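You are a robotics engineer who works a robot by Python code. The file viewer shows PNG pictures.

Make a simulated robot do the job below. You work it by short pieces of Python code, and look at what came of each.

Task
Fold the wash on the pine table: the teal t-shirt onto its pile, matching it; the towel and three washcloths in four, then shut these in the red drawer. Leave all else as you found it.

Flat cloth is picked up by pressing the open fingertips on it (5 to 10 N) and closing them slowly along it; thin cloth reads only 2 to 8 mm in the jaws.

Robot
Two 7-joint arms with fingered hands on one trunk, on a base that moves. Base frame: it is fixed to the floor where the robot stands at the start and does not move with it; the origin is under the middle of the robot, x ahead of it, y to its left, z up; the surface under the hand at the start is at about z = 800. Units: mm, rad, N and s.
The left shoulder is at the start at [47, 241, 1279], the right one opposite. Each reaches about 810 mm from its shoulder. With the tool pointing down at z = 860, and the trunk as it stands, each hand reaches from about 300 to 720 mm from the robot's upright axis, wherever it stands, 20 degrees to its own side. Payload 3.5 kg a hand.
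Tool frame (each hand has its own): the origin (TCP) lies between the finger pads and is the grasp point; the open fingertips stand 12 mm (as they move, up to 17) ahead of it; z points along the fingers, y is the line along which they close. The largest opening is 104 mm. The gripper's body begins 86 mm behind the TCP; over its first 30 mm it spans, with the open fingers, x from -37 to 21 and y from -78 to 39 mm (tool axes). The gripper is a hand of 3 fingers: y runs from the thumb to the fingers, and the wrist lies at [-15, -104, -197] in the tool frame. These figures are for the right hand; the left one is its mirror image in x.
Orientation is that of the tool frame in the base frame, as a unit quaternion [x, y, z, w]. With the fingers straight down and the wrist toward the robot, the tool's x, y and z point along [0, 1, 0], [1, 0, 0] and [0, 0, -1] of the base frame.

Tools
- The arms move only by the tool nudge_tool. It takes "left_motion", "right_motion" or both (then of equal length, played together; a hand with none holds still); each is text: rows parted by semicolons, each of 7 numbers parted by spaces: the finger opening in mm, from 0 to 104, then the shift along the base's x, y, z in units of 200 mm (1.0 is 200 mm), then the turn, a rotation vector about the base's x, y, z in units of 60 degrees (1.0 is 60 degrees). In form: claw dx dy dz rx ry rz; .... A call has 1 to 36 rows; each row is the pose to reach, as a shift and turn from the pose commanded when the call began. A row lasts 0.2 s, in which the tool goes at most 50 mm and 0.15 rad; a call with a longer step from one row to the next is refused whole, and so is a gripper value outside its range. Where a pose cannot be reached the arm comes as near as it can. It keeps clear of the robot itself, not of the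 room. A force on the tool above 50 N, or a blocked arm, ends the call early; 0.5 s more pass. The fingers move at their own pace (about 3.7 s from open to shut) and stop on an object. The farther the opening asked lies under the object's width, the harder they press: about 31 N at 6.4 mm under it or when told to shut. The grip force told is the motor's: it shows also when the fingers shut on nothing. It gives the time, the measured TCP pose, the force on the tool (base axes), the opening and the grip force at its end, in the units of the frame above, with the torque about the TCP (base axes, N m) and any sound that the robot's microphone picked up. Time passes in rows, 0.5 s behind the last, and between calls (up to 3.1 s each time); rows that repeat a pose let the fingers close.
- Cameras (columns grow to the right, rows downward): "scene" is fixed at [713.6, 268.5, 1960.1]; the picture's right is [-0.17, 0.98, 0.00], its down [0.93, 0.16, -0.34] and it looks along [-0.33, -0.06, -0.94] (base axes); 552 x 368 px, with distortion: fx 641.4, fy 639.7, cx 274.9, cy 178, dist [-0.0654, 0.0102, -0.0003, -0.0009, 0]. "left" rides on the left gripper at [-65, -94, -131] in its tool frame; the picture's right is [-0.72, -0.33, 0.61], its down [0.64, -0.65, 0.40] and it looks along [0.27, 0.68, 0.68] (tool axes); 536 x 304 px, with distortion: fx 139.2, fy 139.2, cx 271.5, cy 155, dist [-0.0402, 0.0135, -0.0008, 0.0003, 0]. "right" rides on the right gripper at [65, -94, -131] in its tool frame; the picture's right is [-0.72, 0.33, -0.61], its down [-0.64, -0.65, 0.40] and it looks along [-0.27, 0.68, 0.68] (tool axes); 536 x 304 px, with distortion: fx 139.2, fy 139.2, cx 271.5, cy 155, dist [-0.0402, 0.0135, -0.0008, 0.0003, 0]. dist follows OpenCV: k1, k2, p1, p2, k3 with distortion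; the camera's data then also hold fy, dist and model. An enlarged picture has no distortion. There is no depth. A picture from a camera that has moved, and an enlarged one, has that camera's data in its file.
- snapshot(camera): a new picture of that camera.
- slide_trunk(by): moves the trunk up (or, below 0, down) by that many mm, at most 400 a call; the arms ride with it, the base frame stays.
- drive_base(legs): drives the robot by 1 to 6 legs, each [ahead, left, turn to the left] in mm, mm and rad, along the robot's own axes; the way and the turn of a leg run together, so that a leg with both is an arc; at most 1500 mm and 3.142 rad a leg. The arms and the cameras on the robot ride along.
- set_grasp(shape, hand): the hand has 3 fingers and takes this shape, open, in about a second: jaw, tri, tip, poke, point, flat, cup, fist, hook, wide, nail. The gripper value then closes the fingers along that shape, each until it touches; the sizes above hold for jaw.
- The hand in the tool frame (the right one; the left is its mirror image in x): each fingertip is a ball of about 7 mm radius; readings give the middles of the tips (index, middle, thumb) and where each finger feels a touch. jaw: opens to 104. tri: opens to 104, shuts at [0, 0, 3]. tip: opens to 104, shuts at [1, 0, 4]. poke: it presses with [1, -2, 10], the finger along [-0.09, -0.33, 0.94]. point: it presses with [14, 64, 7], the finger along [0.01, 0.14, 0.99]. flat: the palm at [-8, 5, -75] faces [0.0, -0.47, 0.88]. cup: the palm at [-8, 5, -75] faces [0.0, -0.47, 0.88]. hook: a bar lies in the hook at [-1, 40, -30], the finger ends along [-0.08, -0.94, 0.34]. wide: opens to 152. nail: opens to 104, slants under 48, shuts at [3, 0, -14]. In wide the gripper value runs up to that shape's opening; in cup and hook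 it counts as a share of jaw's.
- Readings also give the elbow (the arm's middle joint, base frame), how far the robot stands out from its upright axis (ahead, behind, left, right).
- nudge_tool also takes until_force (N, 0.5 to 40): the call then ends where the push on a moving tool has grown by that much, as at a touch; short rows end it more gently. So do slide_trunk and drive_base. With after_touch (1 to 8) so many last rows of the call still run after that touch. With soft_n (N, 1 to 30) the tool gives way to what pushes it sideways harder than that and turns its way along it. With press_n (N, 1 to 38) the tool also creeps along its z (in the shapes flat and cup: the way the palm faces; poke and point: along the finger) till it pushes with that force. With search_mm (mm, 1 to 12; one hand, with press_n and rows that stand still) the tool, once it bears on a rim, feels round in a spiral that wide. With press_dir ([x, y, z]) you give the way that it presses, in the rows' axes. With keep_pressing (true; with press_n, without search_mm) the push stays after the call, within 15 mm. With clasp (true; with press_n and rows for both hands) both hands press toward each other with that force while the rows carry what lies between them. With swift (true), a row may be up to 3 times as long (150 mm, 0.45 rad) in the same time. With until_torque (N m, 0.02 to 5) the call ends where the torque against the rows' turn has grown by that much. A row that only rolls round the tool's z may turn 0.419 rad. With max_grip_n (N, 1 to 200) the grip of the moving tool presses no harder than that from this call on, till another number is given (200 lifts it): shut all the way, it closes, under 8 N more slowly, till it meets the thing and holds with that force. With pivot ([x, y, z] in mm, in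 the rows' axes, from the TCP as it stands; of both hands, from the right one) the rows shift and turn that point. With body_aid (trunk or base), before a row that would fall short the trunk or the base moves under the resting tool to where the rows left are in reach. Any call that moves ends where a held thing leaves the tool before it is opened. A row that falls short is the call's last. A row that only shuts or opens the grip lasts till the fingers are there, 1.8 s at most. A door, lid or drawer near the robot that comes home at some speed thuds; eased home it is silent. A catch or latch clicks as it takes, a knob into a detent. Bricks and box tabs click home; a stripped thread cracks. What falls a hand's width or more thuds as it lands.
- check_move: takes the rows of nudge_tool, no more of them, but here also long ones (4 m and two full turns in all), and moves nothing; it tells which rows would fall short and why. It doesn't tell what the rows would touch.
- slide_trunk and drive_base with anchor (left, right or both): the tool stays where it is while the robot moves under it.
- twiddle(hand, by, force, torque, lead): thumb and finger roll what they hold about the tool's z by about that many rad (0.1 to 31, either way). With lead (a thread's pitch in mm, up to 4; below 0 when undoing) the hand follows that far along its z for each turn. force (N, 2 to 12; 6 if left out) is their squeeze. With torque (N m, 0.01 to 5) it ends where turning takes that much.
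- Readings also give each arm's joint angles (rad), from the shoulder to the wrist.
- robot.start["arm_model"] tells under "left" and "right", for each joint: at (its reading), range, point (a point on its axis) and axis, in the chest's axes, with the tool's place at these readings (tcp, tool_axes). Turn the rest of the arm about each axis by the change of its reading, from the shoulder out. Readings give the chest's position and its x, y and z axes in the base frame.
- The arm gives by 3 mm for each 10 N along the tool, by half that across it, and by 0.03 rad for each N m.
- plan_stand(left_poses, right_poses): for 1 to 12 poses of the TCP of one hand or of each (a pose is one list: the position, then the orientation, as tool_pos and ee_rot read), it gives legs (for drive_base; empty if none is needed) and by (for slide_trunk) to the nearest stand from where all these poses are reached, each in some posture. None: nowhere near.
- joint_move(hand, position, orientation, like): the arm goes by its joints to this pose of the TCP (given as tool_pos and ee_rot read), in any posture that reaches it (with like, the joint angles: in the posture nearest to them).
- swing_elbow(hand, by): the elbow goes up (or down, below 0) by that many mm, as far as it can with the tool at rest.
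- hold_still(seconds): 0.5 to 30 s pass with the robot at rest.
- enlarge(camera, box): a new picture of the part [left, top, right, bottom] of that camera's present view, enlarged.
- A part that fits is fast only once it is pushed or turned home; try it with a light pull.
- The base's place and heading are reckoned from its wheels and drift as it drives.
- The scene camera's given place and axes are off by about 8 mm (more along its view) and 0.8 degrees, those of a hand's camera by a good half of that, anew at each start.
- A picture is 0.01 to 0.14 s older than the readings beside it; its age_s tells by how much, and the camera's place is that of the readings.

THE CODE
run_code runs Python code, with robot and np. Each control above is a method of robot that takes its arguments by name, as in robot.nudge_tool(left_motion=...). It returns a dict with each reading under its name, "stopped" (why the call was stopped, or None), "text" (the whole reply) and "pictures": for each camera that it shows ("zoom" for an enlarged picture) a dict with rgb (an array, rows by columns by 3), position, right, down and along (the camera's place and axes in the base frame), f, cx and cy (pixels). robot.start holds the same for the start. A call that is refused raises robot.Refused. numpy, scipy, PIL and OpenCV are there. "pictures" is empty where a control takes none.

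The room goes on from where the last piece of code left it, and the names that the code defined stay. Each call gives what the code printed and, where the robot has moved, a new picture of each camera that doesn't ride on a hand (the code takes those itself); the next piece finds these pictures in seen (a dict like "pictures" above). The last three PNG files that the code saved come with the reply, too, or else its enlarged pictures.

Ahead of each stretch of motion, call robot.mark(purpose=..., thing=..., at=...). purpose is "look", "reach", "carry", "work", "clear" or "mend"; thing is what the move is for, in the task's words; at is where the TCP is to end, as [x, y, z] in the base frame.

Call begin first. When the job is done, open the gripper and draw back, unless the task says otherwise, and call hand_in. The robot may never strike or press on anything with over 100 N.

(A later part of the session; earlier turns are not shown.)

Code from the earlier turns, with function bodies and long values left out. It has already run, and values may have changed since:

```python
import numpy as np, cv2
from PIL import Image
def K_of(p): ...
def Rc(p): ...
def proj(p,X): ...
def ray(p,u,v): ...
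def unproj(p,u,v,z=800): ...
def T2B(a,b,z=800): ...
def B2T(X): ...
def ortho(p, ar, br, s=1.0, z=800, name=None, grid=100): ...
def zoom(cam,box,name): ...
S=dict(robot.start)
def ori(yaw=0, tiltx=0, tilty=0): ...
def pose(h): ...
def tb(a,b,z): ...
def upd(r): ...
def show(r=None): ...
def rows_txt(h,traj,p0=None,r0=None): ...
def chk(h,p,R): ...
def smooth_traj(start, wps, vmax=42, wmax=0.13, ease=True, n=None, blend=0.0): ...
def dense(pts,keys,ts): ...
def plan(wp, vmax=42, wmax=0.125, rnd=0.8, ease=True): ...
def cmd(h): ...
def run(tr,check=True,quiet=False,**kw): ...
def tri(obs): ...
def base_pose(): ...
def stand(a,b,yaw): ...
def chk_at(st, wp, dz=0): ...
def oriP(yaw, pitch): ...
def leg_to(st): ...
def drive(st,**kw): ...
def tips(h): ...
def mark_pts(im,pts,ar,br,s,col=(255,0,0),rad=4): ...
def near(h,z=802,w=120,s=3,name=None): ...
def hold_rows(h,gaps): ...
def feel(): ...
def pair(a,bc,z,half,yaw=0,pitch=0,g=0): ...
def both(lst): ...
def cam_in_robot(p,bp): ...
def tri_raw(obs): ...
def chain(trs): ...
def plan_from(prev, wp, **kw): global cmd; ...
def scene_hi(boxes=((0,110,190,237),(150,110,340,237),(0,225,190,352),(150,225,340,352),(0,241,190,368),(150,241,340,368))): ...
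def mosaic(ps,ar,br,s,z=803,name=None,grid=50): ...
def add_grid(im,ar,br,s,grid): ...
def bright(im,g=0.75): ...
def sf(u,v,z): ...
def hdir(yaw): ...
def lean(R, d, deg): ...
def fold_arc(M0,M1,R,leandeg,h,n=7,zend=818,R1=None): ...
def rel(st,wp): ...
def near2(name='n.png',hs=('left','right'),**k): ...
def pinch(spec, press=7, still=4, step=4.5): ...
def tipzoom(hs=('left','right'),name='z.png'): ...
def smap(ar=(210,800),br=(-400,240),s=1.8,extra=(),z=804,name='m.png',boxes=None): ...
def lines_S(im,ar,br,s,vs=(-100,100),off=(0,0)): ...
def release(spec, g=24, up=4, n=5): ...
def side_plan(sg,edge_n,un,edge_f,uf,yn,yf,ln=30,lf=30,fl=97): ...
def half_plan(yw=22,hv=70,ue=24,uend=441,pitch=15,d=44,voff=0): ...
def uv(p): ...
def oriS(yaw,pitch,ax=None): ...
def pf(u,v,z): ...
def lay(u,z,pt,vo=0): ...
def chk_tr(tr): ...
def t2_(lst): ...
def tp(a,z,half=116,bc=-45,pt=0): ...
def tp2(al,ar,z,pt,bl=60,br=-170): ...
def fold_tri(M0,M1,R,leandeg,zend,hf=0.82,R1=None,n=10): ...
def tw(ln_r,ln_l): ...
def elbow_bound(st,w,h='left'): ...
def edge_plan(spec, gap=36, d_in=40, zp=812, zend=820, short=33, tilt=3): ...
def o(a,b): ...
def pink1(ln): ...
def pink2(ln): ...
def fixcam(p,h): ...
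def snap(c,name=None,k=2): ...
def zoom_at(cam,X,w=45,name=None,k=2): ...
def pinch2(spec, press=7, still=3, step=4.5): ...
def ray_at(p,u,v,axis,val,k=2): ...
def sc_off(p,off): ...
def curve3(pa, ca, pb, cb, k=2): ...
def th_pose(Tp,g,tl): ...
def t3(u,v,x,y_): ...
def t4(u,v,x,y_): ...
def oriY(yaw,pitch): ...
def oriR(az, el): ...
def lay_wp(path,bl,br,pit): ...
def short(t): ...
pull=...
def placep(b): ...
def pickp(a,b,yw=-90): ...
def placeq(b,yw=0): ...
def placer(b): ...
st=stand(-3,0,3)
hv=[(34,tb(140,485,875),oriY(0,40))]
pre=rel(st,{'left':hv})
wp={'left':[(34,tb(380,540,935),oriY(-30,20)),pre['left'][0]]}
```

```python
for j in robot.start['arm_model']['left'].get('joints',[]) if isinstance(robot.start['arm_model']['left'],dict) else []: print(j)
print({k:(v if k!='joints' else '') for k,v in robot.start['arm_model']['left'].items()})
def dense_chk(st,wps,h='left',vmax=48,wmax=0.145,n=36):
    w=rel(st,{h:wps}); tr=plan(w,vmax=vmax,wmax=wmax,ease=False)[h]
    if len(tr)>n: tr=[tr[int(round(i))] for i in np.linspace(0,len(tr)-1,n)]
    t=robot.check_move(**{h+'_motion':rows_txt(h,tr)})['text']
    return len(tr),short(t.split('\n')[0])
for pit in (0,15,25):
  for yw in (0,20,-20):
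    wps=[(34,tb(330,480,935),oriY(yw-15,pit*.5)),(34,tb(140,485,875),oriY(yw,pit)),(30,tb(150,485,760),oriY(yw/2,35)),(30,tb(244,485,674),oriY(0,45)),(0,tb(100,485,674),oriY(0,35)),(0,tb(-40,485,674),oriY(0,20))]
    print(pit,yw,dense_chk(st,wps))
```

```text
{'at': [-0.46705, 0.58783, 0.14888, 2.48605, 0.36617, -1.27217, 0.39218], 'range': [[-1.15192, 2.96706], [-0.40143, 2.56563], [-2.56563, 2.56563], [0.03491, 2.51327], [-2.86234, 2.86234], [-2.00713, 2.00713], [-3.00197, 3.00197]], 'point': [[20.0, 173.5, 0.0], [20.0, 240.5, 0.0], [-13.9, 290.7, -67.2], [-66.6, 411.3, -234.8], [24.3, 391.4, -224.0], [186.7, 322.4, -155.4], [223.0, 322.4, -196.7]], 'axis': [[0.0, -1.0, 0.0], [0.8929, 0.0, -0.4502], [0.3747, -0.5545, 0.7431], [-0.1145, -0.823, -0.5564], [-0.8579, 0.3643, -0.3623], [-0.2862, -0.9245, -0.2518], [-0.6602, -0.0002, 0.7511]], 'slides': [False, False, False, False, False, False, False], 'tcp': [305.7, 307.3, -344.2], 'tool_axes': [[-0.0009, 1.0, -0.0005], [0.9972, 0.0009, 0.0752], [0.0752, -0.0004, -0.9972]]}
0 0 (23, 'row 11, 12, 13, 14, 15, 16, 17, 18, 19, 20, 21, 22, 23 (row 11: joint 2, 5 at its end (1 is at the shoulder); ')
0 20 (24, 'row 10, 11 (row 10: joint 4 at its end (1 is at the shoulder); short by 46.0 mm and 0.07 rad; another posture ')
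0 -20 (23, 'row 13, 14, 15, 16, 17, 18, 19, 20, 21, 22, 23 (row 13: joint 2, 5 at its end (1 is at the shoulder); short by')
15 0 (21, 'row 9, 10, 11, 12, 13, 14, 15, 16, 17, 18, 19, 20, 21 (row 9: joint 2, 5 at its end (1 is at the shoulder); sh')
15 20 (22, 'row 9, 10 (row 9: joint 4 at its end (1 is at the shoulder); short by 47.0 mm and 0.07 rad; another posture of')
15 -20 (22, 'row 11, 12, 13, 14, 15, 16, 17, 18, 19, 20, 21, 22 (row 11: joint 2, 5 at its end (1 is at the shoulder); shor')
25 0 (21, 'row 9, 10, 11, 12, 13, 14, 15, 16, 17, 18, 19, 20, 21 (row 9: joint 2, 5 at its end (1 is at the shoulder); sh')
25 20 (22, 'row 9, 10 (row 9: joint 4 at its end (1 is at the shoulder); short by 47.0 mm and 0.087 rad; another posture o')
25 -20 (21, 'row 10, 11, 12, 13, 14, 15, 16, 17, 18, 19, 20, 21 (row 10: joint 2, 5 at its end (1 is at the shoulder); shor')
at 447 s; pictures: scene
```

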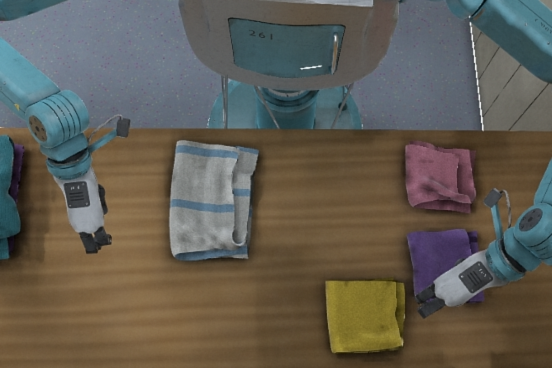

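```python
def cyc(a,b,yw,bp,ywp=-90,zc=975):
    if ywp==-90: pl=[(0,tb(270,max(bp+120,470),zc),oriY(-90,0)),(0,tb(125,bp+120,900),oriY(-90,0)),(0,tb(120,bp+120,765),oriY(-90,0)),(0,tb(120,bp,645),oriY(-90,-5))]
    else: pl=[(0,tb(280,bp-20,zc),oriY(-40,0)),(0,tb(90,bp,890),oriY(ywp,0)),(0,tb(50,bp,770),oriY(ywp,5)),(0,tb(180,bp,645),oriY(ywp,10))]
    return [(50,tb(a,b,815),oriY(yw,-10)),(0,tb(a-30,b+50,zc),oriY(yw,0))]+pl
for s in [(0,0,3),(5,0,10),(5,-10,15)]:
    st=stand(*s); print(s)
    for bb,zz,yw in ((560,860,0),(600,860,0),(560,860,20),(560,840,-20)):
        wps=[(34,tb(330,bb-20,900),oriY(yw-15,20)),(34,tb(150,bb,zz),oriY(yw,30)),(30,tb(150,bb-40,750),oriY(yw/2,40)),(30,tb(244,485,674),oriY(0,45)),(0,tb(100,485,674),oriY(0,35)),(0,tb(-40,485,674),oriY(0,20))]
        print('  pull',bb,zz,yw,dense_chk(st,wps))
    print('  towel',dense_chk(st,cyc(385,-20,-90,615,0)))
    print('  towel r',dense_chk(st,cyc(385,-20,-90,390)))
    print('  purple',dense_chk(st,cyc(525,425,-75,390)))
    print('  yellow',dense_chk(st,cyc(615,268,-75,275)))
```

```text
(0, 0, 3)
  pull 560 860 0 (22, 'row 10, 11, 12, 13, 14, 15, 16, 17, 18, 19, 20, 21, 22 (row 10: joint 2, 5 at its end (1 is at the shoulder); ')
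  pull 600 860 0 (23, 'row 12, 13, 14, 15, 16, 17, 18, 19, 20, 21, 22, 23 (row 12: joint 2, 5 at its end (1 is at the shoulder); shor')
  pull 560 860 20 (22, 'ok')
  pull 560 840 -20 (22, 'row 13, 14, 15, 16, 17, 18, 19, 20, 21, 22 (row 13: joint 2, 5 at its end (1 is at the shoulder); short by 33.')
  towel (35, 'ok')
  towel r (32, 'ok')
  purple (23, 'ok')
  yellow (25, 'ok')
(5, 0, 10)
  pull 560 860 0 (21, 'row 11, 12, 13, 14, 15, 16, 17, 18, 19, 20, 21 (row 11: joint 2, 5 at its end (1 is at the shoulder); short by')
  pull 600 860 0 (22, 'row 13, 14, 15, 16, 17, 18, 19, 20, 21, 22 (row 13: joint 2, 5 at its end (1 is at the shoulder); short by 21.')
  pull 560 860 20 (21, 'ok')
  pull 560 840 -20 (20, 'row 12, 13, 14, 15, 16, 17, 18, 19, 20 (row 12: joint 2, 3, 5 at its end (1 is at the shoulder); short by 7.0 ')
  towel (36, 'ok')
  towel r (33, 'ok')
  purple (23, 'ok')
  yellow (26, 'ok')
(5, -10, 15)
  pull 560 860 0 (20, 'row 12, 13, 14, 15, 16, 17, 18, 19, 20 (row 12: joint 2, 3 at its end (1 is at the shoulder); short by 34.0 mm')
  pull 600 860 0 (21, 'row 13, 14, 15, 16, 17, 18, 19, 20, 21 (row 13: joint 2, 3 at its end (1 is at the shoulder); short by 29.0 mm')
  pull 560 860 20 (20, 'row 12, 13, 14, 15, 16, 17, 18, 19, 20 (row 12: joint 2, 3 at its end (1 is at the shoulder); short by 39.0 mm')
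  pull 560 840 -20 (19, 'row 11, 12, 13, 14, 15, 16, 17, 18, 19 (row 11: joint 2, 3 at its end (1 is at the shoulder); short by 5.0 mm ')
  towel (36, 'ok')
  towel r (33, 'ok')
  purple (24, 'ok')
  yellow (27, 'row 6 (row 6: the arm is stretched; short by 15.0 mm and 0.052 rad; another posture of the arm reaches the las')
at 447 s; pictures: scene
```

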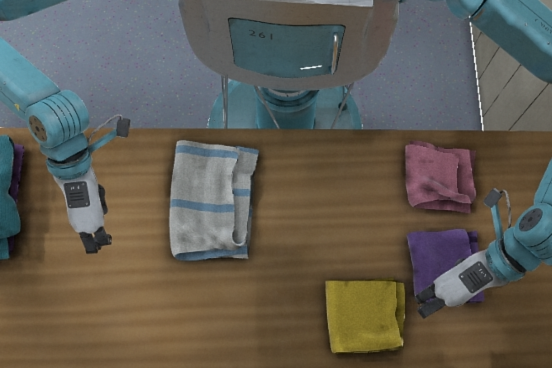

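```python
st=stand(-2,0,7)
wps=[(34,tb(330,540,905),oriY(5,20)),(34,tb(150,560,865),oriY(20,30)),(32,tb(140,520,765),oriY(10,40))]
full=wps+[(30,tb(244,485,674),oriY(0,45)),(0,tb(100,485,674),oriY(0,35)),(0,tb(-60,485,674),oriY(0,20))]
c=dense_chk(st,full); print(c)
robot.mark(purpose='reach',thing='red drawer',at=list(map(float,tb(244,485,674))))
if c[1]=='ok':
    drive(st)
    run(plan({'left':wps},vmax=42))
    hl1=snap('left','l.png')
```

```text
(22, 'row 13, 14, 15, 16, 17, 18, 19, 20, 21, 22 (row 13: joint 2, 3 at its end (1 is at the shoulder); short by 37.')
at 447 s; pictures: scene
```

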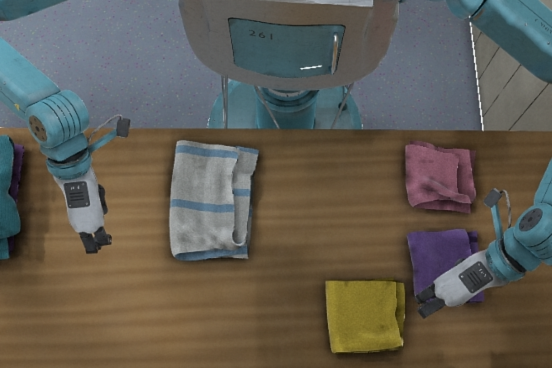

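```python
res=[]
for hd in (3,7):
  st=stand(-2,0,hd)
  for pit in (30,50):
    for yw in (20,35):
      for bb in (520,570):
        wps=[(34,tb(330,bb-20,890),oriY(yw-15,pit-10)),(34,tb(170,bb,850),oriY(yw,pit)),(32,tb(150,520,765),oriY(yw/2,45))]
        full=wps+[(30,tb(244,485,674),oriY(0,45)),(0,tb(100,485,674),oriY(0,35)),(0,tb(-60,485,674),oriY(0,20))]
        c=dense_chk(st,full); print(hd,pit,yw,bb,c[0],c[1][:90])
```

```text
3 30 20 520 22 ok
3 30 20 570 22 ok
3 30 35 520 24 ok
3 30 35 570 24 ok
3 50 20 520 22 ok
3 50 20 570 23 row 9, 10, 11, 12, 13, 14, 15, 16, 17, 18, 19, 20, 21, 22, 23 (row 9: joint 2, 5 at its en
3 50 35 520 24 ok
3 50 35 570 24 ok
7 30 20 520 21 ok
7 30 20 570 21 row 12, 13, 14, 15, 16, 17, 18, 19, 20, 21 (row 12: joint 2, 3 at its end (1 is at the sho
7 30 35 520 24 row 10, 11 (row 10: joint 4 at its end (1 is at the shoulder); short by 35.0 mm and 0.07 r
7 30 35 570 24 row 14, 15, 16, 17, 18, 19, 20, 21, 22, 23, 24 (row 14: joint 2, 3 at its end (1 is at the
7 50 20 520 22 ok
7 50 20 570 22 row 9, 10, 11, 12, 13, 14, 15, 16, 17, 18, 19, 20, 21, 22 (row 9: joint 2, 5 at its end (1
7 50 35 520 24 ok
7 50 35 570 24 row 13, 14, 15, 16, 17, 18, 19, 20, 21, 22, 23, 24 (row 13: joint 2, 3 at its end (1 is at
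at 447 s; pictures: scene
```

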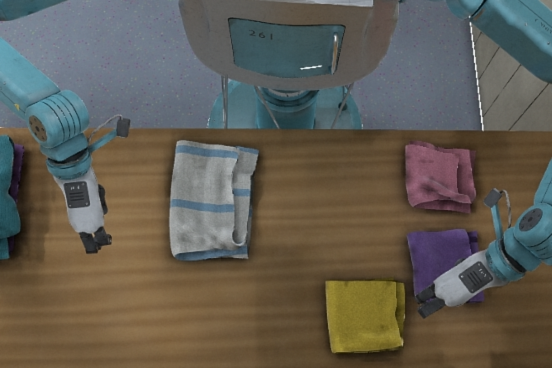

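```python
st=stand(-2,0,3)
wps=[(34,tb(330,505,905),oriY(12,30)),(34,tb(170,525,860),oriY(27,40)),(32,tb(150,510,765),oriY(13,45))]
full=wps+[(30,tb(244,485,674),oriY(0,45)),(0,tb(100,485,674),oriY(0,35)),(0,tb(-60,485,674),oriY(0,20))]
c=dense_chk(st,full); print(c)
if c[1]=='ok':
    drive(st)
    c=dense_chk(base_pose(),full); print(c)
    if c[1]=='ok':
        run(plan({'left':wps},vmax=42))
        hl1=snap('left','l.png')
```

```text
(23, 'row 13, 14, 15, 16, 17, 18, 19, 20, 21, 22, 23 (row 13: joint 2, 3 at its end (1 is at the shoulder); short by')
at 447 s; pictures: scene
```

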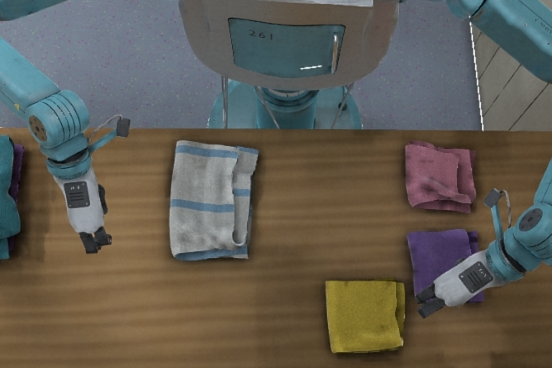

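```python
for hd in (3,7):
  st=stand(-2,0,hd)
  for bb in (450,490,530):
    for y1,y2 in ((-60,-40),(-75,-55),(-45,-30)):
        wps=[(34,tb(300,bb-20,910),oriY(y1,3)),(34,tb(165,bb,865),oriY(y1,5)),(32,tb(150,bb,765),oriY(y2,15)),(32,tb(165,487,722),oriY(0,45))]
        full=wps+[(30,tb(244,485,674),oriY(0,45)),(0,tb(100,485,674),oriY(0,35)),(0,tb(-60,485,674),oriY(0,20))]
        c=dense_chk(st,full); print(hd,bb,y1,c[0],c[1][:110])
```

```text
3 450 -60 26 row 16, 17, 18, 19, 20, 21, 22, 23, 24, 25, 26 (row 16: joint 2, 3, 5 at its end (1 is at the shoulder); short
3 450 -75 28 row 17, 18, 19, 20, 21, 22, 23, 24, 25, 26, 27, 28 (row 17: joint 2, 3, 5 at its end (1 is at the shoulder); s
3 450 -45 25 row 14, 15, 16, 17, 18, 19, 20, 21, 22, 23, 24, 25 (row 14: joint 2, 5 at its end (1 is at the shoulder); shor
3 490 -60 27 row 17, 18, 19, 20, 21, 22, 23, 24, 25, 26, 27 (row 17: joint 2, 5 at its end (1 is at the shoulder); short by
3 490 -75 28 row 18, 19, 20, 21, 22, 23, 24, 25, 26, 27, 28 (row 18: joint 2, 3, 5 at its end (1 is at the shoulder); short
3 490 -45 25 row 15, 16, 17, 18, 19, 20, 21, 22, 23, 24, 25 (row 15: joint 2, 5 at its end (1 is at the shoulder); short by
3 530 -60 27 row 17, 18, 19, 20, 21, 22, 23, 24, 25, 26, 27 (row 17: joint 2, 5 at its end (1 is at the shoulder); short by
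3 530 -75 29 row 19, 20, 21, 22, 23, 24, 25, 26, 27, 28, 29 (row 19: joint 2, 5 at its end (1 is at the shoulder); short by
3 530 -45 26 row 16, 17, 18, 19, 20, 21, 22, 23, 24, 25, 26 (row 16: joint 2, 5 at its end (1 is at the shoulder); short by
7 450 -60 25 row 15, 16, 17, 18, 19, 20, 21, 22, 23, 24, 25 (row 15: joint 2, 3, 5 at its end (1 is at the shoulder); short
7 450 -75 27 row 17, 18, 19, 20, 21, 22, 23, 24, 25, 26, 27 (row 17: joint 2, 3 at its end (1 is at the shoulder); short by
7 450 -45 24 row 14, 15, 16, 17, 18, 19, 20, 21, 22, 23, 24 (row 14: joint 2, 3, 5 at its end (1 is at the shoulder); short
7 490 -60 26 row 16, 17, 18, 19, 20, 21, 22, 23, 24, 25, 26 (row 16: joint 2, 3, 5 at its end (1 is at the shoulder); short
7 490 -75 27 row 18, 19, 20, 21, 22, 23, 24, 25, 26, 27 (row 18: joint 2, 3, 5 at its end (1 is at the shoulder); short by 
7 490 -45 24 row 15, 16, 17, 18, 19, 20, 21, 22, 23, 24 (row 15: joint 2, 3, 5 at its end (1 is at the shoulder); short by 
7 530 -60 26 row 17, 18, 19, 20, 21, 22, 23, 24, 25, 26 (row 17: joint 2, 3, 5 at its end (1 is at the shoulder); short by 
7 530 -75 28 row 18, 19, 20, 21, 22, 23, 24, 25, 26, 27, 28 (row 18: joint 2, 3, 5 at its end (1 is at the shoulder); short
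7 530 -45 25 row 16, 17, 18, 19, 20, 21, 22, 23, 24, 25 (row 16: joint 2, 3, 5 at its end (1 is at the shoulder); short by
at 447 s; pictures: scene
```

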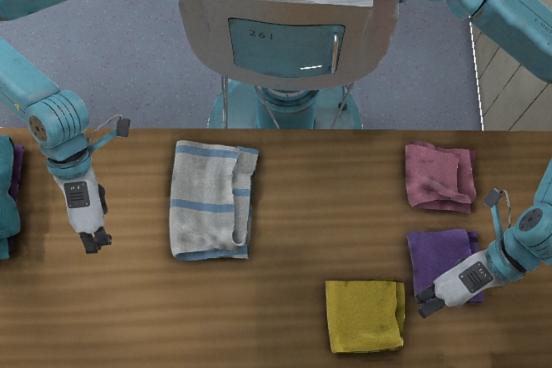

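```python
st=stand(-2,0,3)
drive(st)
def approach(pit,yw,bb,z1=890,z2=850): return [(34,tb(330,bb-20,z1),oriY(yw-15,pit-10)),(34,tb(170,bb,z2),oriY(yw,pit)),(32,tb(150,510,765),oriY(yw/2,45))]
rest=[(30,tb(244,485,674),oriY(0,45)),(0,tb(100,485,674),oriY(0,35)),(0,tb(-60,485,674),oriY(0,20))]
def chk_rows(tr,h='left'): return short(robot.check_move(**{h+'_motion':rows_txt(h,tr)})['text'].split('\n')[0])
for pit in (30,40,50):
  for yw in (20,35):
    for bb in (500,530):
        t1=plan({'left':approach(pit,yw,bb)},vmax=42); t2=plan_from(t1,{'left':rest},vmax=48,ease=False)
        print(pit,yw,bb,len(t1['left']),chk_rows(t1['left']+t2['left'])[:80])
```

```text
t 448.8 stopped None base [-7.0, 1.6, 0.228] trunk [-228.0, 527.0]
  left T [548.  305.4 917.6] F [0.6, 0.0, -0.6] gap 35.3 grip 0.1 elb [ 219.  506. 1072.] q [1.339, 1.063, -1.077, 1.599, 1.752, -1.021, -0.449]
  right T [ 507.4 -253.8  934.8] F [-0.3, 0.4, 0.7] gap 33.3 grip 0.1 elb [ 230. -505. 1109.] q [1.524, 1.251, -1.286, 2.19, 1.084, -1.196, 0.817]
  base T [-6.6  2.8  0. ] 3.06
30 20 500 16 ok
30 20 530 16 ok
30 35 500 18 row 10, 11, 12, 13, 14, 15 (row 10: joint 4 at its end (1 is at the shoulder); s
30 35 530 18 ok
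40 20 500 16 ok
40 20 530 16 row 15, 16, 17, 18, 19, 20, 21, 22, 23, 24, 25, 26 (row 15: joint 2, 3 at its en
40 35 500 18 row 11, 12, 13, 14, 15 (row 11: joint 4 at its end (1 is at the shoulder); short
40 35 530 18 ok
50 20 500 16 ok
50 20 530 16 row 14, 15, 16, 17, 18, 19, 20, 21, 22, 23, 24, 25, 26 (row 14: joint 2, 3 at it
50 35 500 18 ok
50 35 530 18 ok
at 449 s; pictures: scene
```

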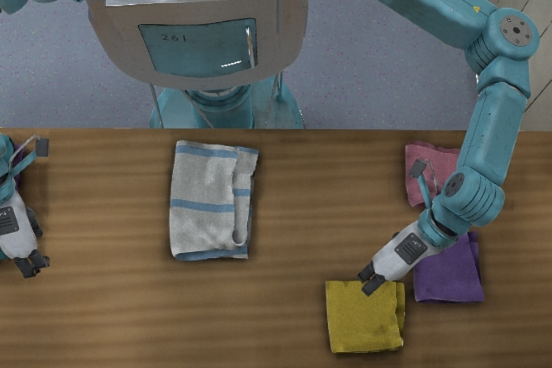

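```python
t1=plan({'left':approach(40,20,500)},vmax=42)
run(t1)
hl1=snap('left','l.png')
zl=zoom_at('left',tb(244,485,674),w=110,name='z.png')
```

```text
t 455.2 stopped None base [-3.1, 2.9, 0.232] trunk [-228.0, 527.0]
  left T [149.2 509.2 765. ] F [-0.5, 2.6, -1.7] gap 33.3 grip 0.0 elb [  48.  544. 1080.] q [0.312, 1.494, -2.114, 1.794, -1.489, -1.888, 2.894]
  right T [ 507.3 -254.   935.2] F [-1.2, 1.0, 0.5] gap 33.3 grip 0.1 elb [ 230. -506. 1109.] q [1.524, 1.251, -1.286, 2.19, 1.084, -1.196, 0.817]
at 455 s; pictures: scene, l.png, z.png
```

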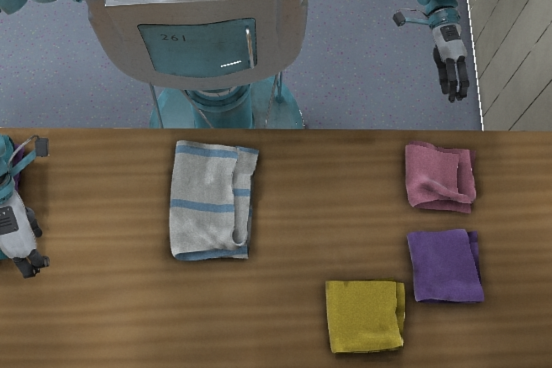

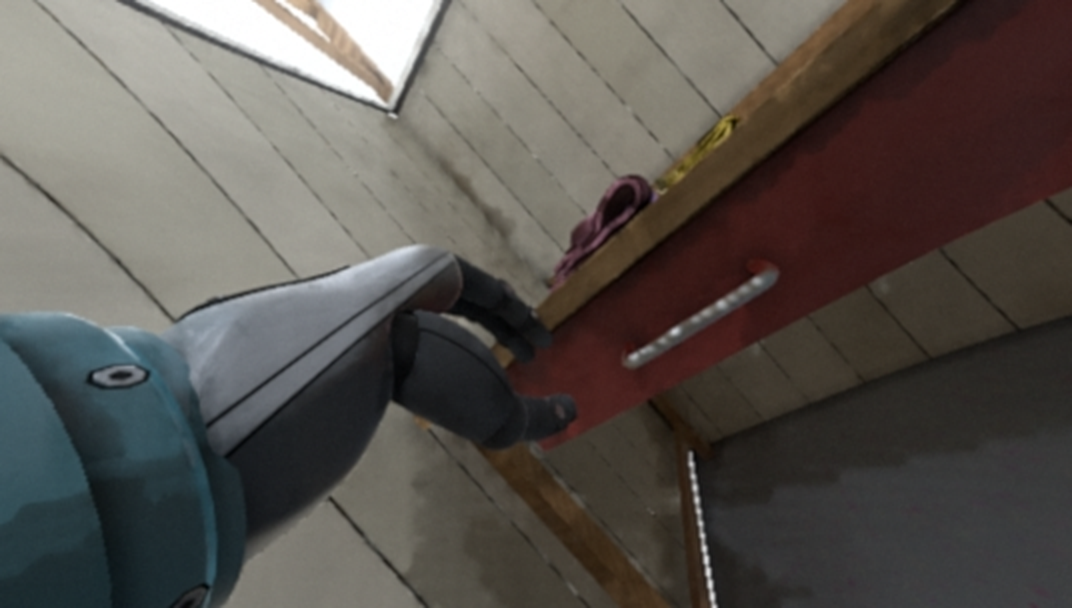

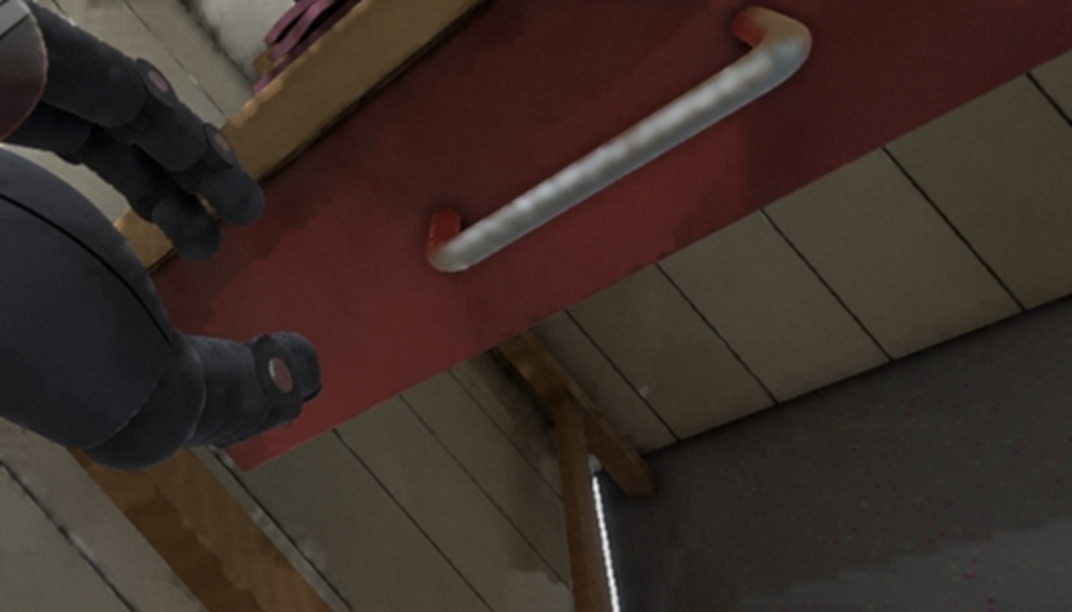

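```python
hz1=zl
for a in (234,244,254): print(a,ray_at(hz1,450,256,0,a),ray_at(hz1,792,43,0,a))
print(B2T(hz1['position']))
run(plan({'left':[(32,tb(198,488,716),oriY(0,45))]},vmax=26))
hz2=zoom_at('left',tb(244,485,674),w=110,name='z.png')
print(B2T(hz2['position']))
```

```text
234 [234.  493.3 710.3] [234.  374.8 708.6]
244 [244.  496.8 706.6] [244.  373.1 704.9]
254 [254.  500.2 703. ] [254.  371.3 701.3]
[  6.9330124  414.21839027 792.41994587]
t 456.6 stopped None base [-3.1, 2.9, 0.232] trunk [-228.0, 527.0]
  left T [199.4 488.7 716.1] F [-0.5, 2.3, -1.7] gap 33.3 grip 0.1 elb [  60.  539. 1050.] q [0.393, 1.393, -2.042, 1.628, -1.564, -1.7, 2.909]
  right T [ 507.4 -253.8  935. ] F [-0.7, 1.2, 0.3] gap 33.3 grip 0.2 elb [ 230. -506. 1109.] q [1.524, 1.251, -1.286, 2.19, 1.084, -1.196, 0.817]
[ 42.66989241 419.8819302  743.99672627]
at 457 s; pictures: scene, z.png
```

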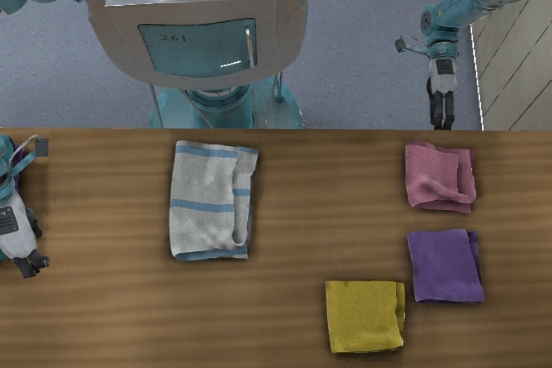

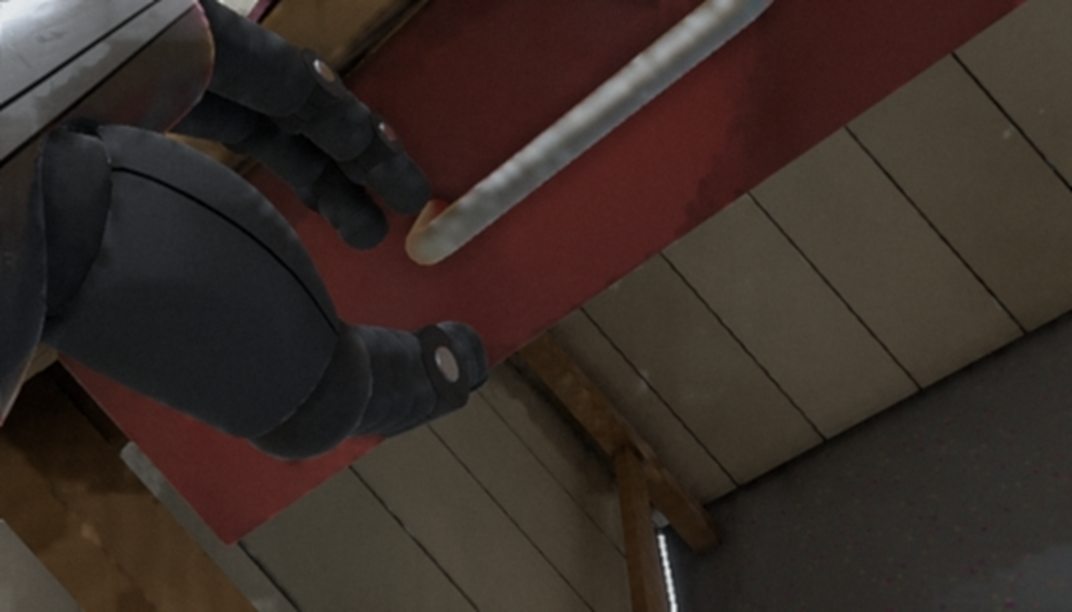

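```python
print('bar L',t2_([(hz1,447,255),(hz2,425,247)]))
print('post L',t2_([(hz1,446,216),(hz2,438,208)]))
print('front BL',t2_([(hz1,243,470),(hz2,230,545)]))
hl2=snap('left','l.png')
Image.fromarray(bright(hl2['rgb'])).resize((1608,912),Image.LANCZOS).save('l.png')
Image.fromarray(bright(hl1['rgb'])).resize((1608,912),Image.LANCZOS).save('l1.png')
```

```text
bar L (array([226.9, 492.3, 713.4]), [0.9, 0.9])
post L (array([259.1, 492.5, 715.4]), [0.3, 0.3])
front BL (array([277.7, 678.4, 656.6]), [0.6, 0.6])
at 457 s; pictures: l.png, l1.png
```

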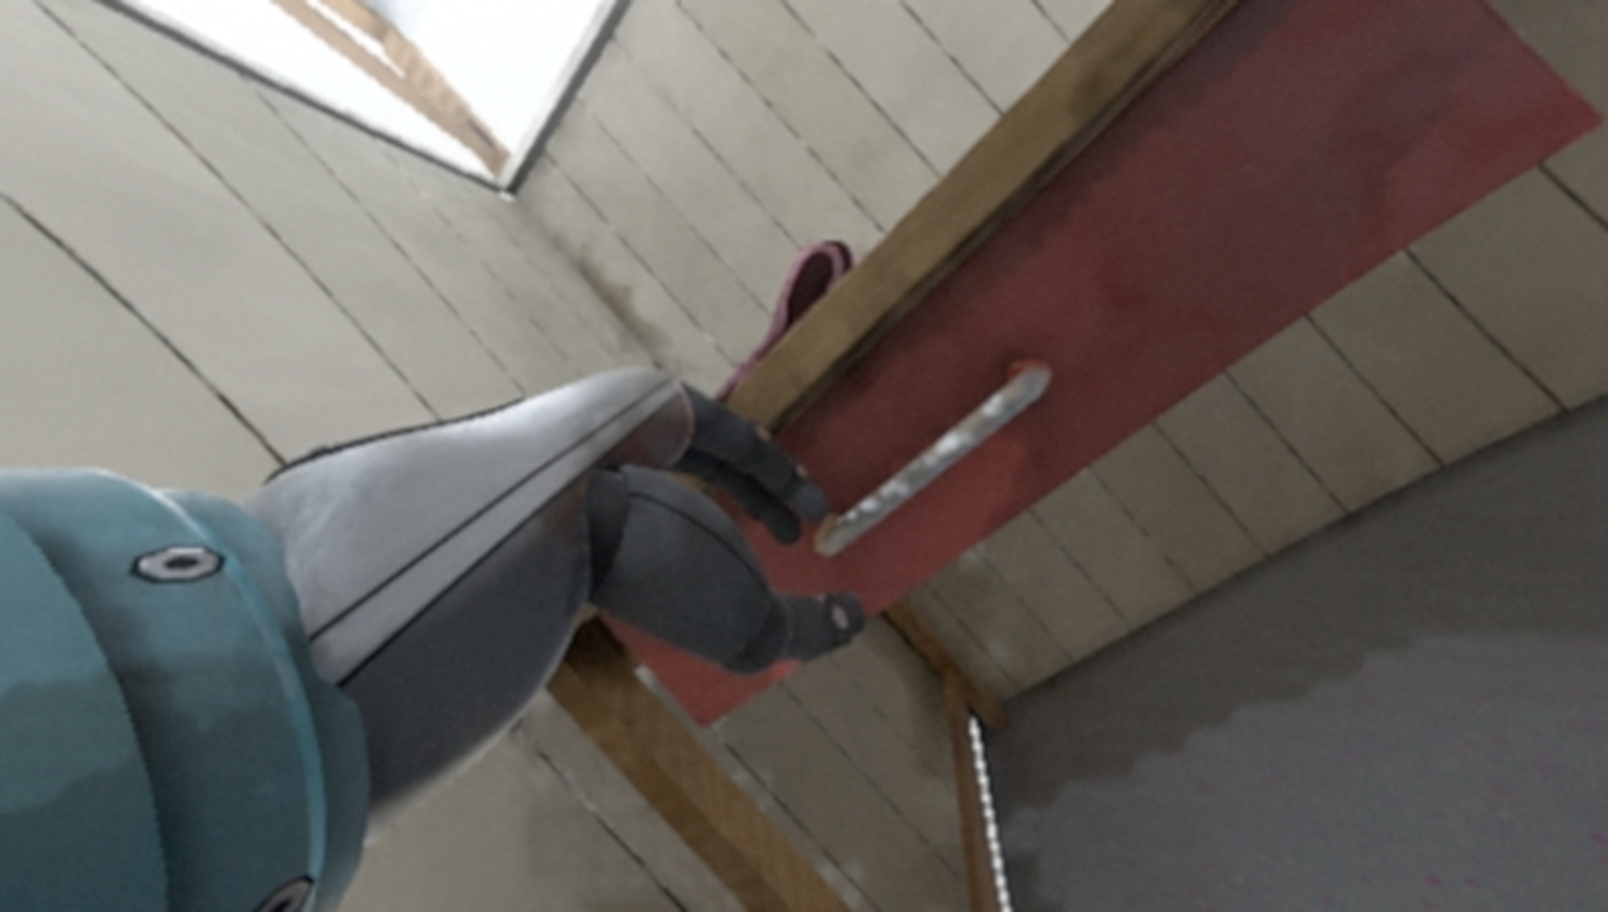

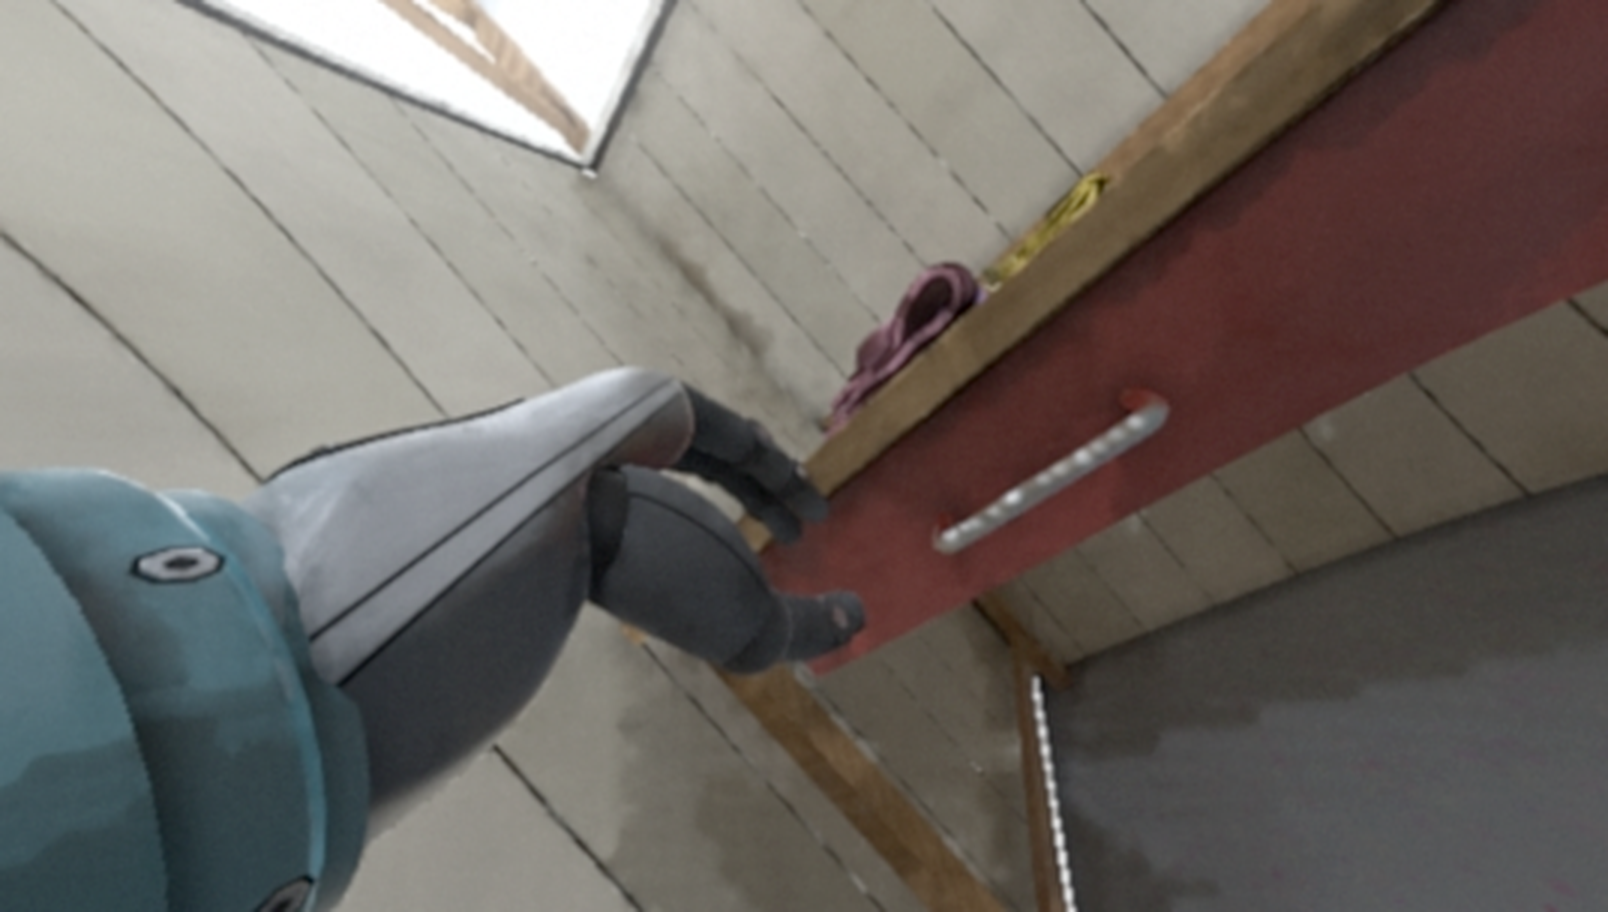

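```python
def T3(l): return tri([(p,u/3-1/3,v/3-1/3) for p,u,v in l])
print('bar R',T3([(hl1,1153,412),(hl2,1035,383)]),'post R',T3([(hl1,1135,398),(hl2,1022,368)]))
def r3(p,u,v,ax,val): return ray_at(p,u-0.25,v-0.25,ax,val,k=3)
for a in (262,270):
    print(a,'BR',r3(hl2,1602,120,0,a),'right side',r3(hl2,1485,2,0,a),'BL',r3(hl2,705,725,0,a),'bottom',r3(hl2,1100,462,0,a),r3(hl1,1200,478,0,a),'top',r3(hl2,1000,225,0,a),r3(hl2,1225,20,0,a))
for a in (232,242):
    print(a,'edge top',r3(hl2,940,180,0,a),r3(hl1,1060,230,0,a),'edge bottom',r3(hl2,985,215,0,a),r3(hl1,1130,250,0,a))
print(np.round([B2T(t) for t in tips('left')],1))
```

```text
bar R (array([237.1, 377. , 708.2]), [1.0, 1.0]) post R (array([242.9, 376.8, 716.1]), [0.1, 0.1])
262 BR [262.  192.6 653.2] right side [262.  191.4 709.3] BL [262.  660.  664.3] bottom [262.  374.1 654.3] [262.  375.4 655.7] top [262.  339.  770.5] [262.  235.3 767.6]
270 BR [270.  184.3 649.9] right side [270. 183. 708.] BL [270.  668.7 661.4] bottom [270.  372.4 651. ] [270.  374.2 651.4] top [270.  336.  771.4] [270.  228.5 768.5]
232 edge top [232.  355.  796.6] [232.  358.1 799.5] edge bottom [232.  351.6 773.9] [232.  344.7 773.2]
242 edge top [242.  351.6 799.4] [242.  355.6 799.8] edge bottom [242.  348.  775.4] [242.  341.6 772.4]
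[[218.3 482.9 728.9]
 [219.  499.9 729.3]
 [183.6 488.6 696.5]]
at 457 s; pictures: none, as the robot has not moved
```

```python
def grasp_wp(pit,bb=437):
    R=oriY(0,pit); z=R.apply([0,0,1]); G=tb(232,bb,711)+z*6
    return R,G,[(28,G-z*42+tb(0,14,0),R),(28,G-z*22,R),(28,G,R)]
for pit in (60,66):
  for pe in (20,35,50):
    R,G,w=grasp_wp(pit)
    t1=plan({'left':w},vmax=25)
    t2=plan_from(t1,{'left':[(0,G+tb(-80,0,0),R),(0,G+tb(-200,0,0),oriY(0,(pit+pe)/2)),(0,G+tb(-320,0,0),oriY(0,pe))]},vmax=30)
    print(pit,pe,len(t1['left']),len(t2['left']),chk_rows(t1['left']+t2['left']))
```

```text
60 20 5 12 ok
60 35 5 12 ok
60 50 5 12 row 14, 15, 16, 17 (row 14: joint 6, 7 at its end (1 is at the shoulder); short by 10.0 mm and 0.0 rad; anothe
66 20 6 12 ok
66 35 6 12 ok
66 50 6 12 row 15, 16, 17, 18 (row 15: joint 6, 7 at its end (1 is at the shoulder); short by 30.0 mm and 0.035 rad; anot
at 457 s; pictures: scene
```

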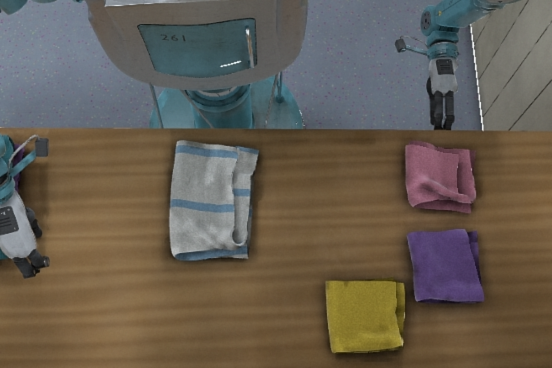

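```python
R,G,w=grasp_wp(66)
robot.mark(purpose='reach',thing='red drawer',at=list(map(float,G)))
run(plan({'left':w[:2]},vmax=25))
hz3=zoom_at('left',tb(232,435,711),w=80,name='z.png')
for bb in (400,437,470): print(bb,np.round(np.array(proj(hz3,tb(232,bb,711))).ravel()*2))
```

```text
t 458.7 stopped None base [-3.1, 2.9, 0.232] trunk [-228.0, 527.0]
  left T [217.  437.5 717.5] F [-1.3, 3.6, -3.0] gap 30.0 grip 0.0 elb [ 47. 503. 972.] q [0.143, 1.115, -1.724, 1.391, -1.684, -1.977, 2.838]
  right T [ 507.4 -253.8  935. ] F [-1.2, 0.7, 0.6] gap 33.3 grip 0.0 elb [ 230. -506. 1109.] q [1.524, 1.251, -1.286, 2.19, 1.086, -1.196, 0.817]
400 [674. 199.]
437 [528. 313.]
470 [410. 404.]
at 459 s; pictures: scene, z.png
```

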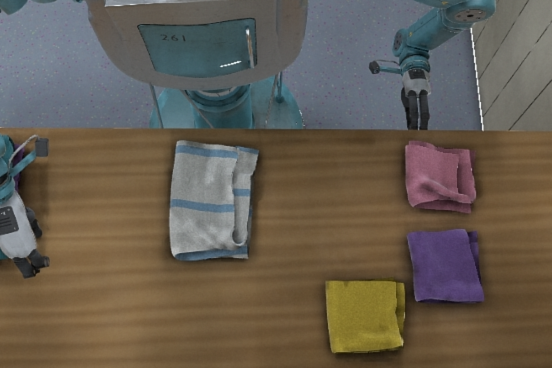

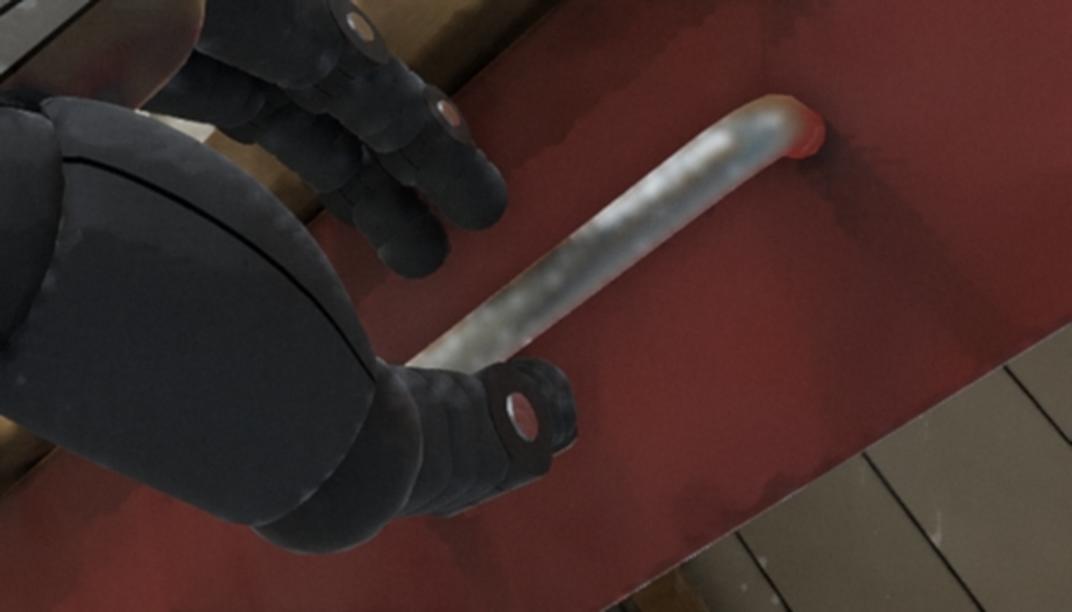

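```python
t1=plan({'left':w[2:]},vmax=14)
t2={'left':[(28*(1-k/5),G,R) for k in range(1,6)]+[(0,G,R)]}
run(chain([t1,t2]))
robot.mark(purpose='work',thing='red drawer',at=list(map(float,G+tb(-290,0,0))))
if 6<S['left_finger_gap']<20:
    p,Rn=pose('left')
    run(plan({'left':[(0,p+tb(-110,0,0),oriY(0,60))]},vmax=18),soft_n=12)
    snap('left','l.png')
    smap(ar=(-120,300),br=(-200,620),s=1.4,name='m.png',z=765,boxes=((130,0,340,140),(320,0,530,140)))
```

```text
t 463.2 stopped None base [-3.1, 2.9, 0.232] trunk [-228.0, 527.0]
  left T [238.1 436.6 705.8] F [-0.9, 3.2, -6.4] gap 0.0 grip 31.5 elb [ 47. 499. 966.] q [0.127, 1.091, -1.63, 1.363, -1.688, -1.894, 2.852]
  right T [ 507.6 -253.4  935. ] F [-0.7, 0.6, 0.1] gap 33.3 grip 0.0 elb [ 230. -506. 1109.] q [1.524, 1.251, -1.286, 2.19, 1.084, -1.196, 0.817]
at 463 s; pictures: scene
```

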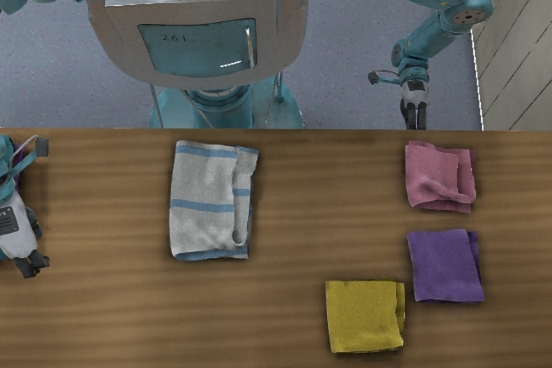

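```python
hz3=zoom_at('left',tb(232,435,711),w=60,name='z.png')
print(S['text'][:1500])
print(np.round([B2T(t) for t in tips('left')],1))
```

```text
time: 463.2
left_tool_pos: [158.7, 471.3, 705.8]
left_ee_rot: [0.539, 0.644, 0.415, 0.35]
left_contact_force: [-0.9, 3.2, -6.4]
left_mean force: [-1.01, 3.2, -4.12]
left_torque: [0.06, -0.56, -0.51]
left_finger_gap: 0.0
left_grip_force: 31.5
left_shape: jaw
left_fingertips: [[-5.5, 2.1, 1.3], [9.2, 0.5, 1.5], [0.7, -4.1, 0.5]]
left_touch: [[-7.0, 5.8, -12.1], -, [-0.8, -2.6, -2.0]]
left_joint angles: [0.127, 1.091, -1.63, 1.363, -1.688, -1.894, 2.852]
left_elbow: [-40.0, 500.0, 966.0]
right_tool_pos: [543.9, -161.4, 935.0]
right_ee_rot: [0.552, 0.834, -0.001, 0.0]
right_contact_force: [-0.7, 0.6, 0.1]
right_mean force: [-0.93, 1.02, 0.07]
right_torque: [-0.08, -0.09, -0.07]
right_finger_gap: 33.3
right_grip_force: 0.0
right_shape: jaw
right_fingertips: [[5.8, 23.9, 4.2], [-10.2, 23.9, 3.3], [0.2, -24.1, 3.7]]
right_joint angles: [1.524, 1.251, -1.286, 2.19, 1.084, -1.196, 0.817]
right_elbow: [314.0, -458.0, 1109.0]
left joints allow a turn about the tool's z of: [2.443, -0.175]
trunk travel left (down, up): [-228.0, 527.0]
robot x, y, heading: [-3.1, 2.9, 0.232]
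stands out: [560.0, 240.0, 560.0, 590.0]
chest position: [63.5, 16.8, 1133.6]
chest axes: [[0.9565, 0.219, -0.193], [-0.2233, 0.9747, -0.0005], [0.188, 0.0436, 0.9812]]
[[240.2 431.1 707.2]
 [239.7 445.8 705.6]
 [236.9 437.3 701.9]]
at 463 s; pictures: z.png
```

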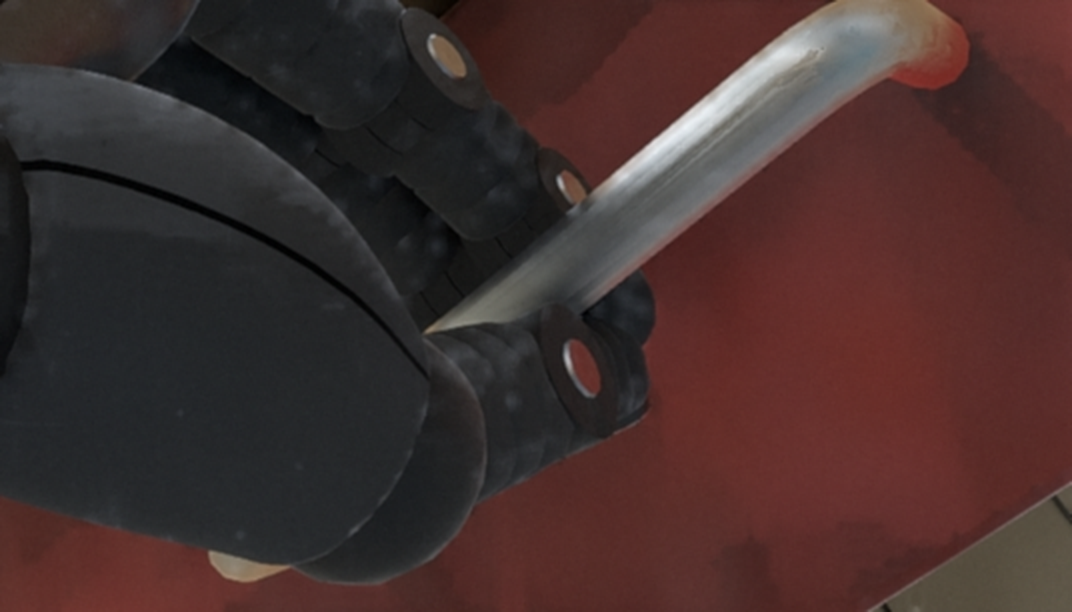

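```python
p,Rn=pose('left'); Bp=p-Rn.apply([0,0,13]); print(B2T(Bp))
def at_bar(dx,pit):
    R=oriY(0,pit); return (0,Bp+tb(dx,0,0)+R.apply([0,0,13]),R)
run(plan({'left':[at_bar(-110,58)]},vmax=18),soft_n=15)
snap('left','l.png')
smap(ar=(-120,300),br=(-200,620),s=1.4,name='m.png',z=765,boxes=((130,0,340,140),(320,0,530,140)))
```

```text
[226.27542847 436.59667188 711.13701207]
t 465.2 stopped None base [-3.1, 2.9, 0.232] trunk [-228.0, 527.0]
  left T [129.2 439.  704.8] F [1.4, 7.4, -5.8] gap 0.0 grip 30.9 elb [  8. 499. 976.] q [-0.117, 1.098, -1.648, 1.349, -1.714, -2.026, 2.838]
  right T [ 507.6 -253.2  935. ] F [-1.1, 0.7, 0.6] gap 33.3 grip 0.0 elb [ 230. -506. 1109.] q [1.524, 1.251, -1.286, 2.19, 1.084, -1.194, 0.817]
at 465 s; pictures: scene, l.png, m.png
```

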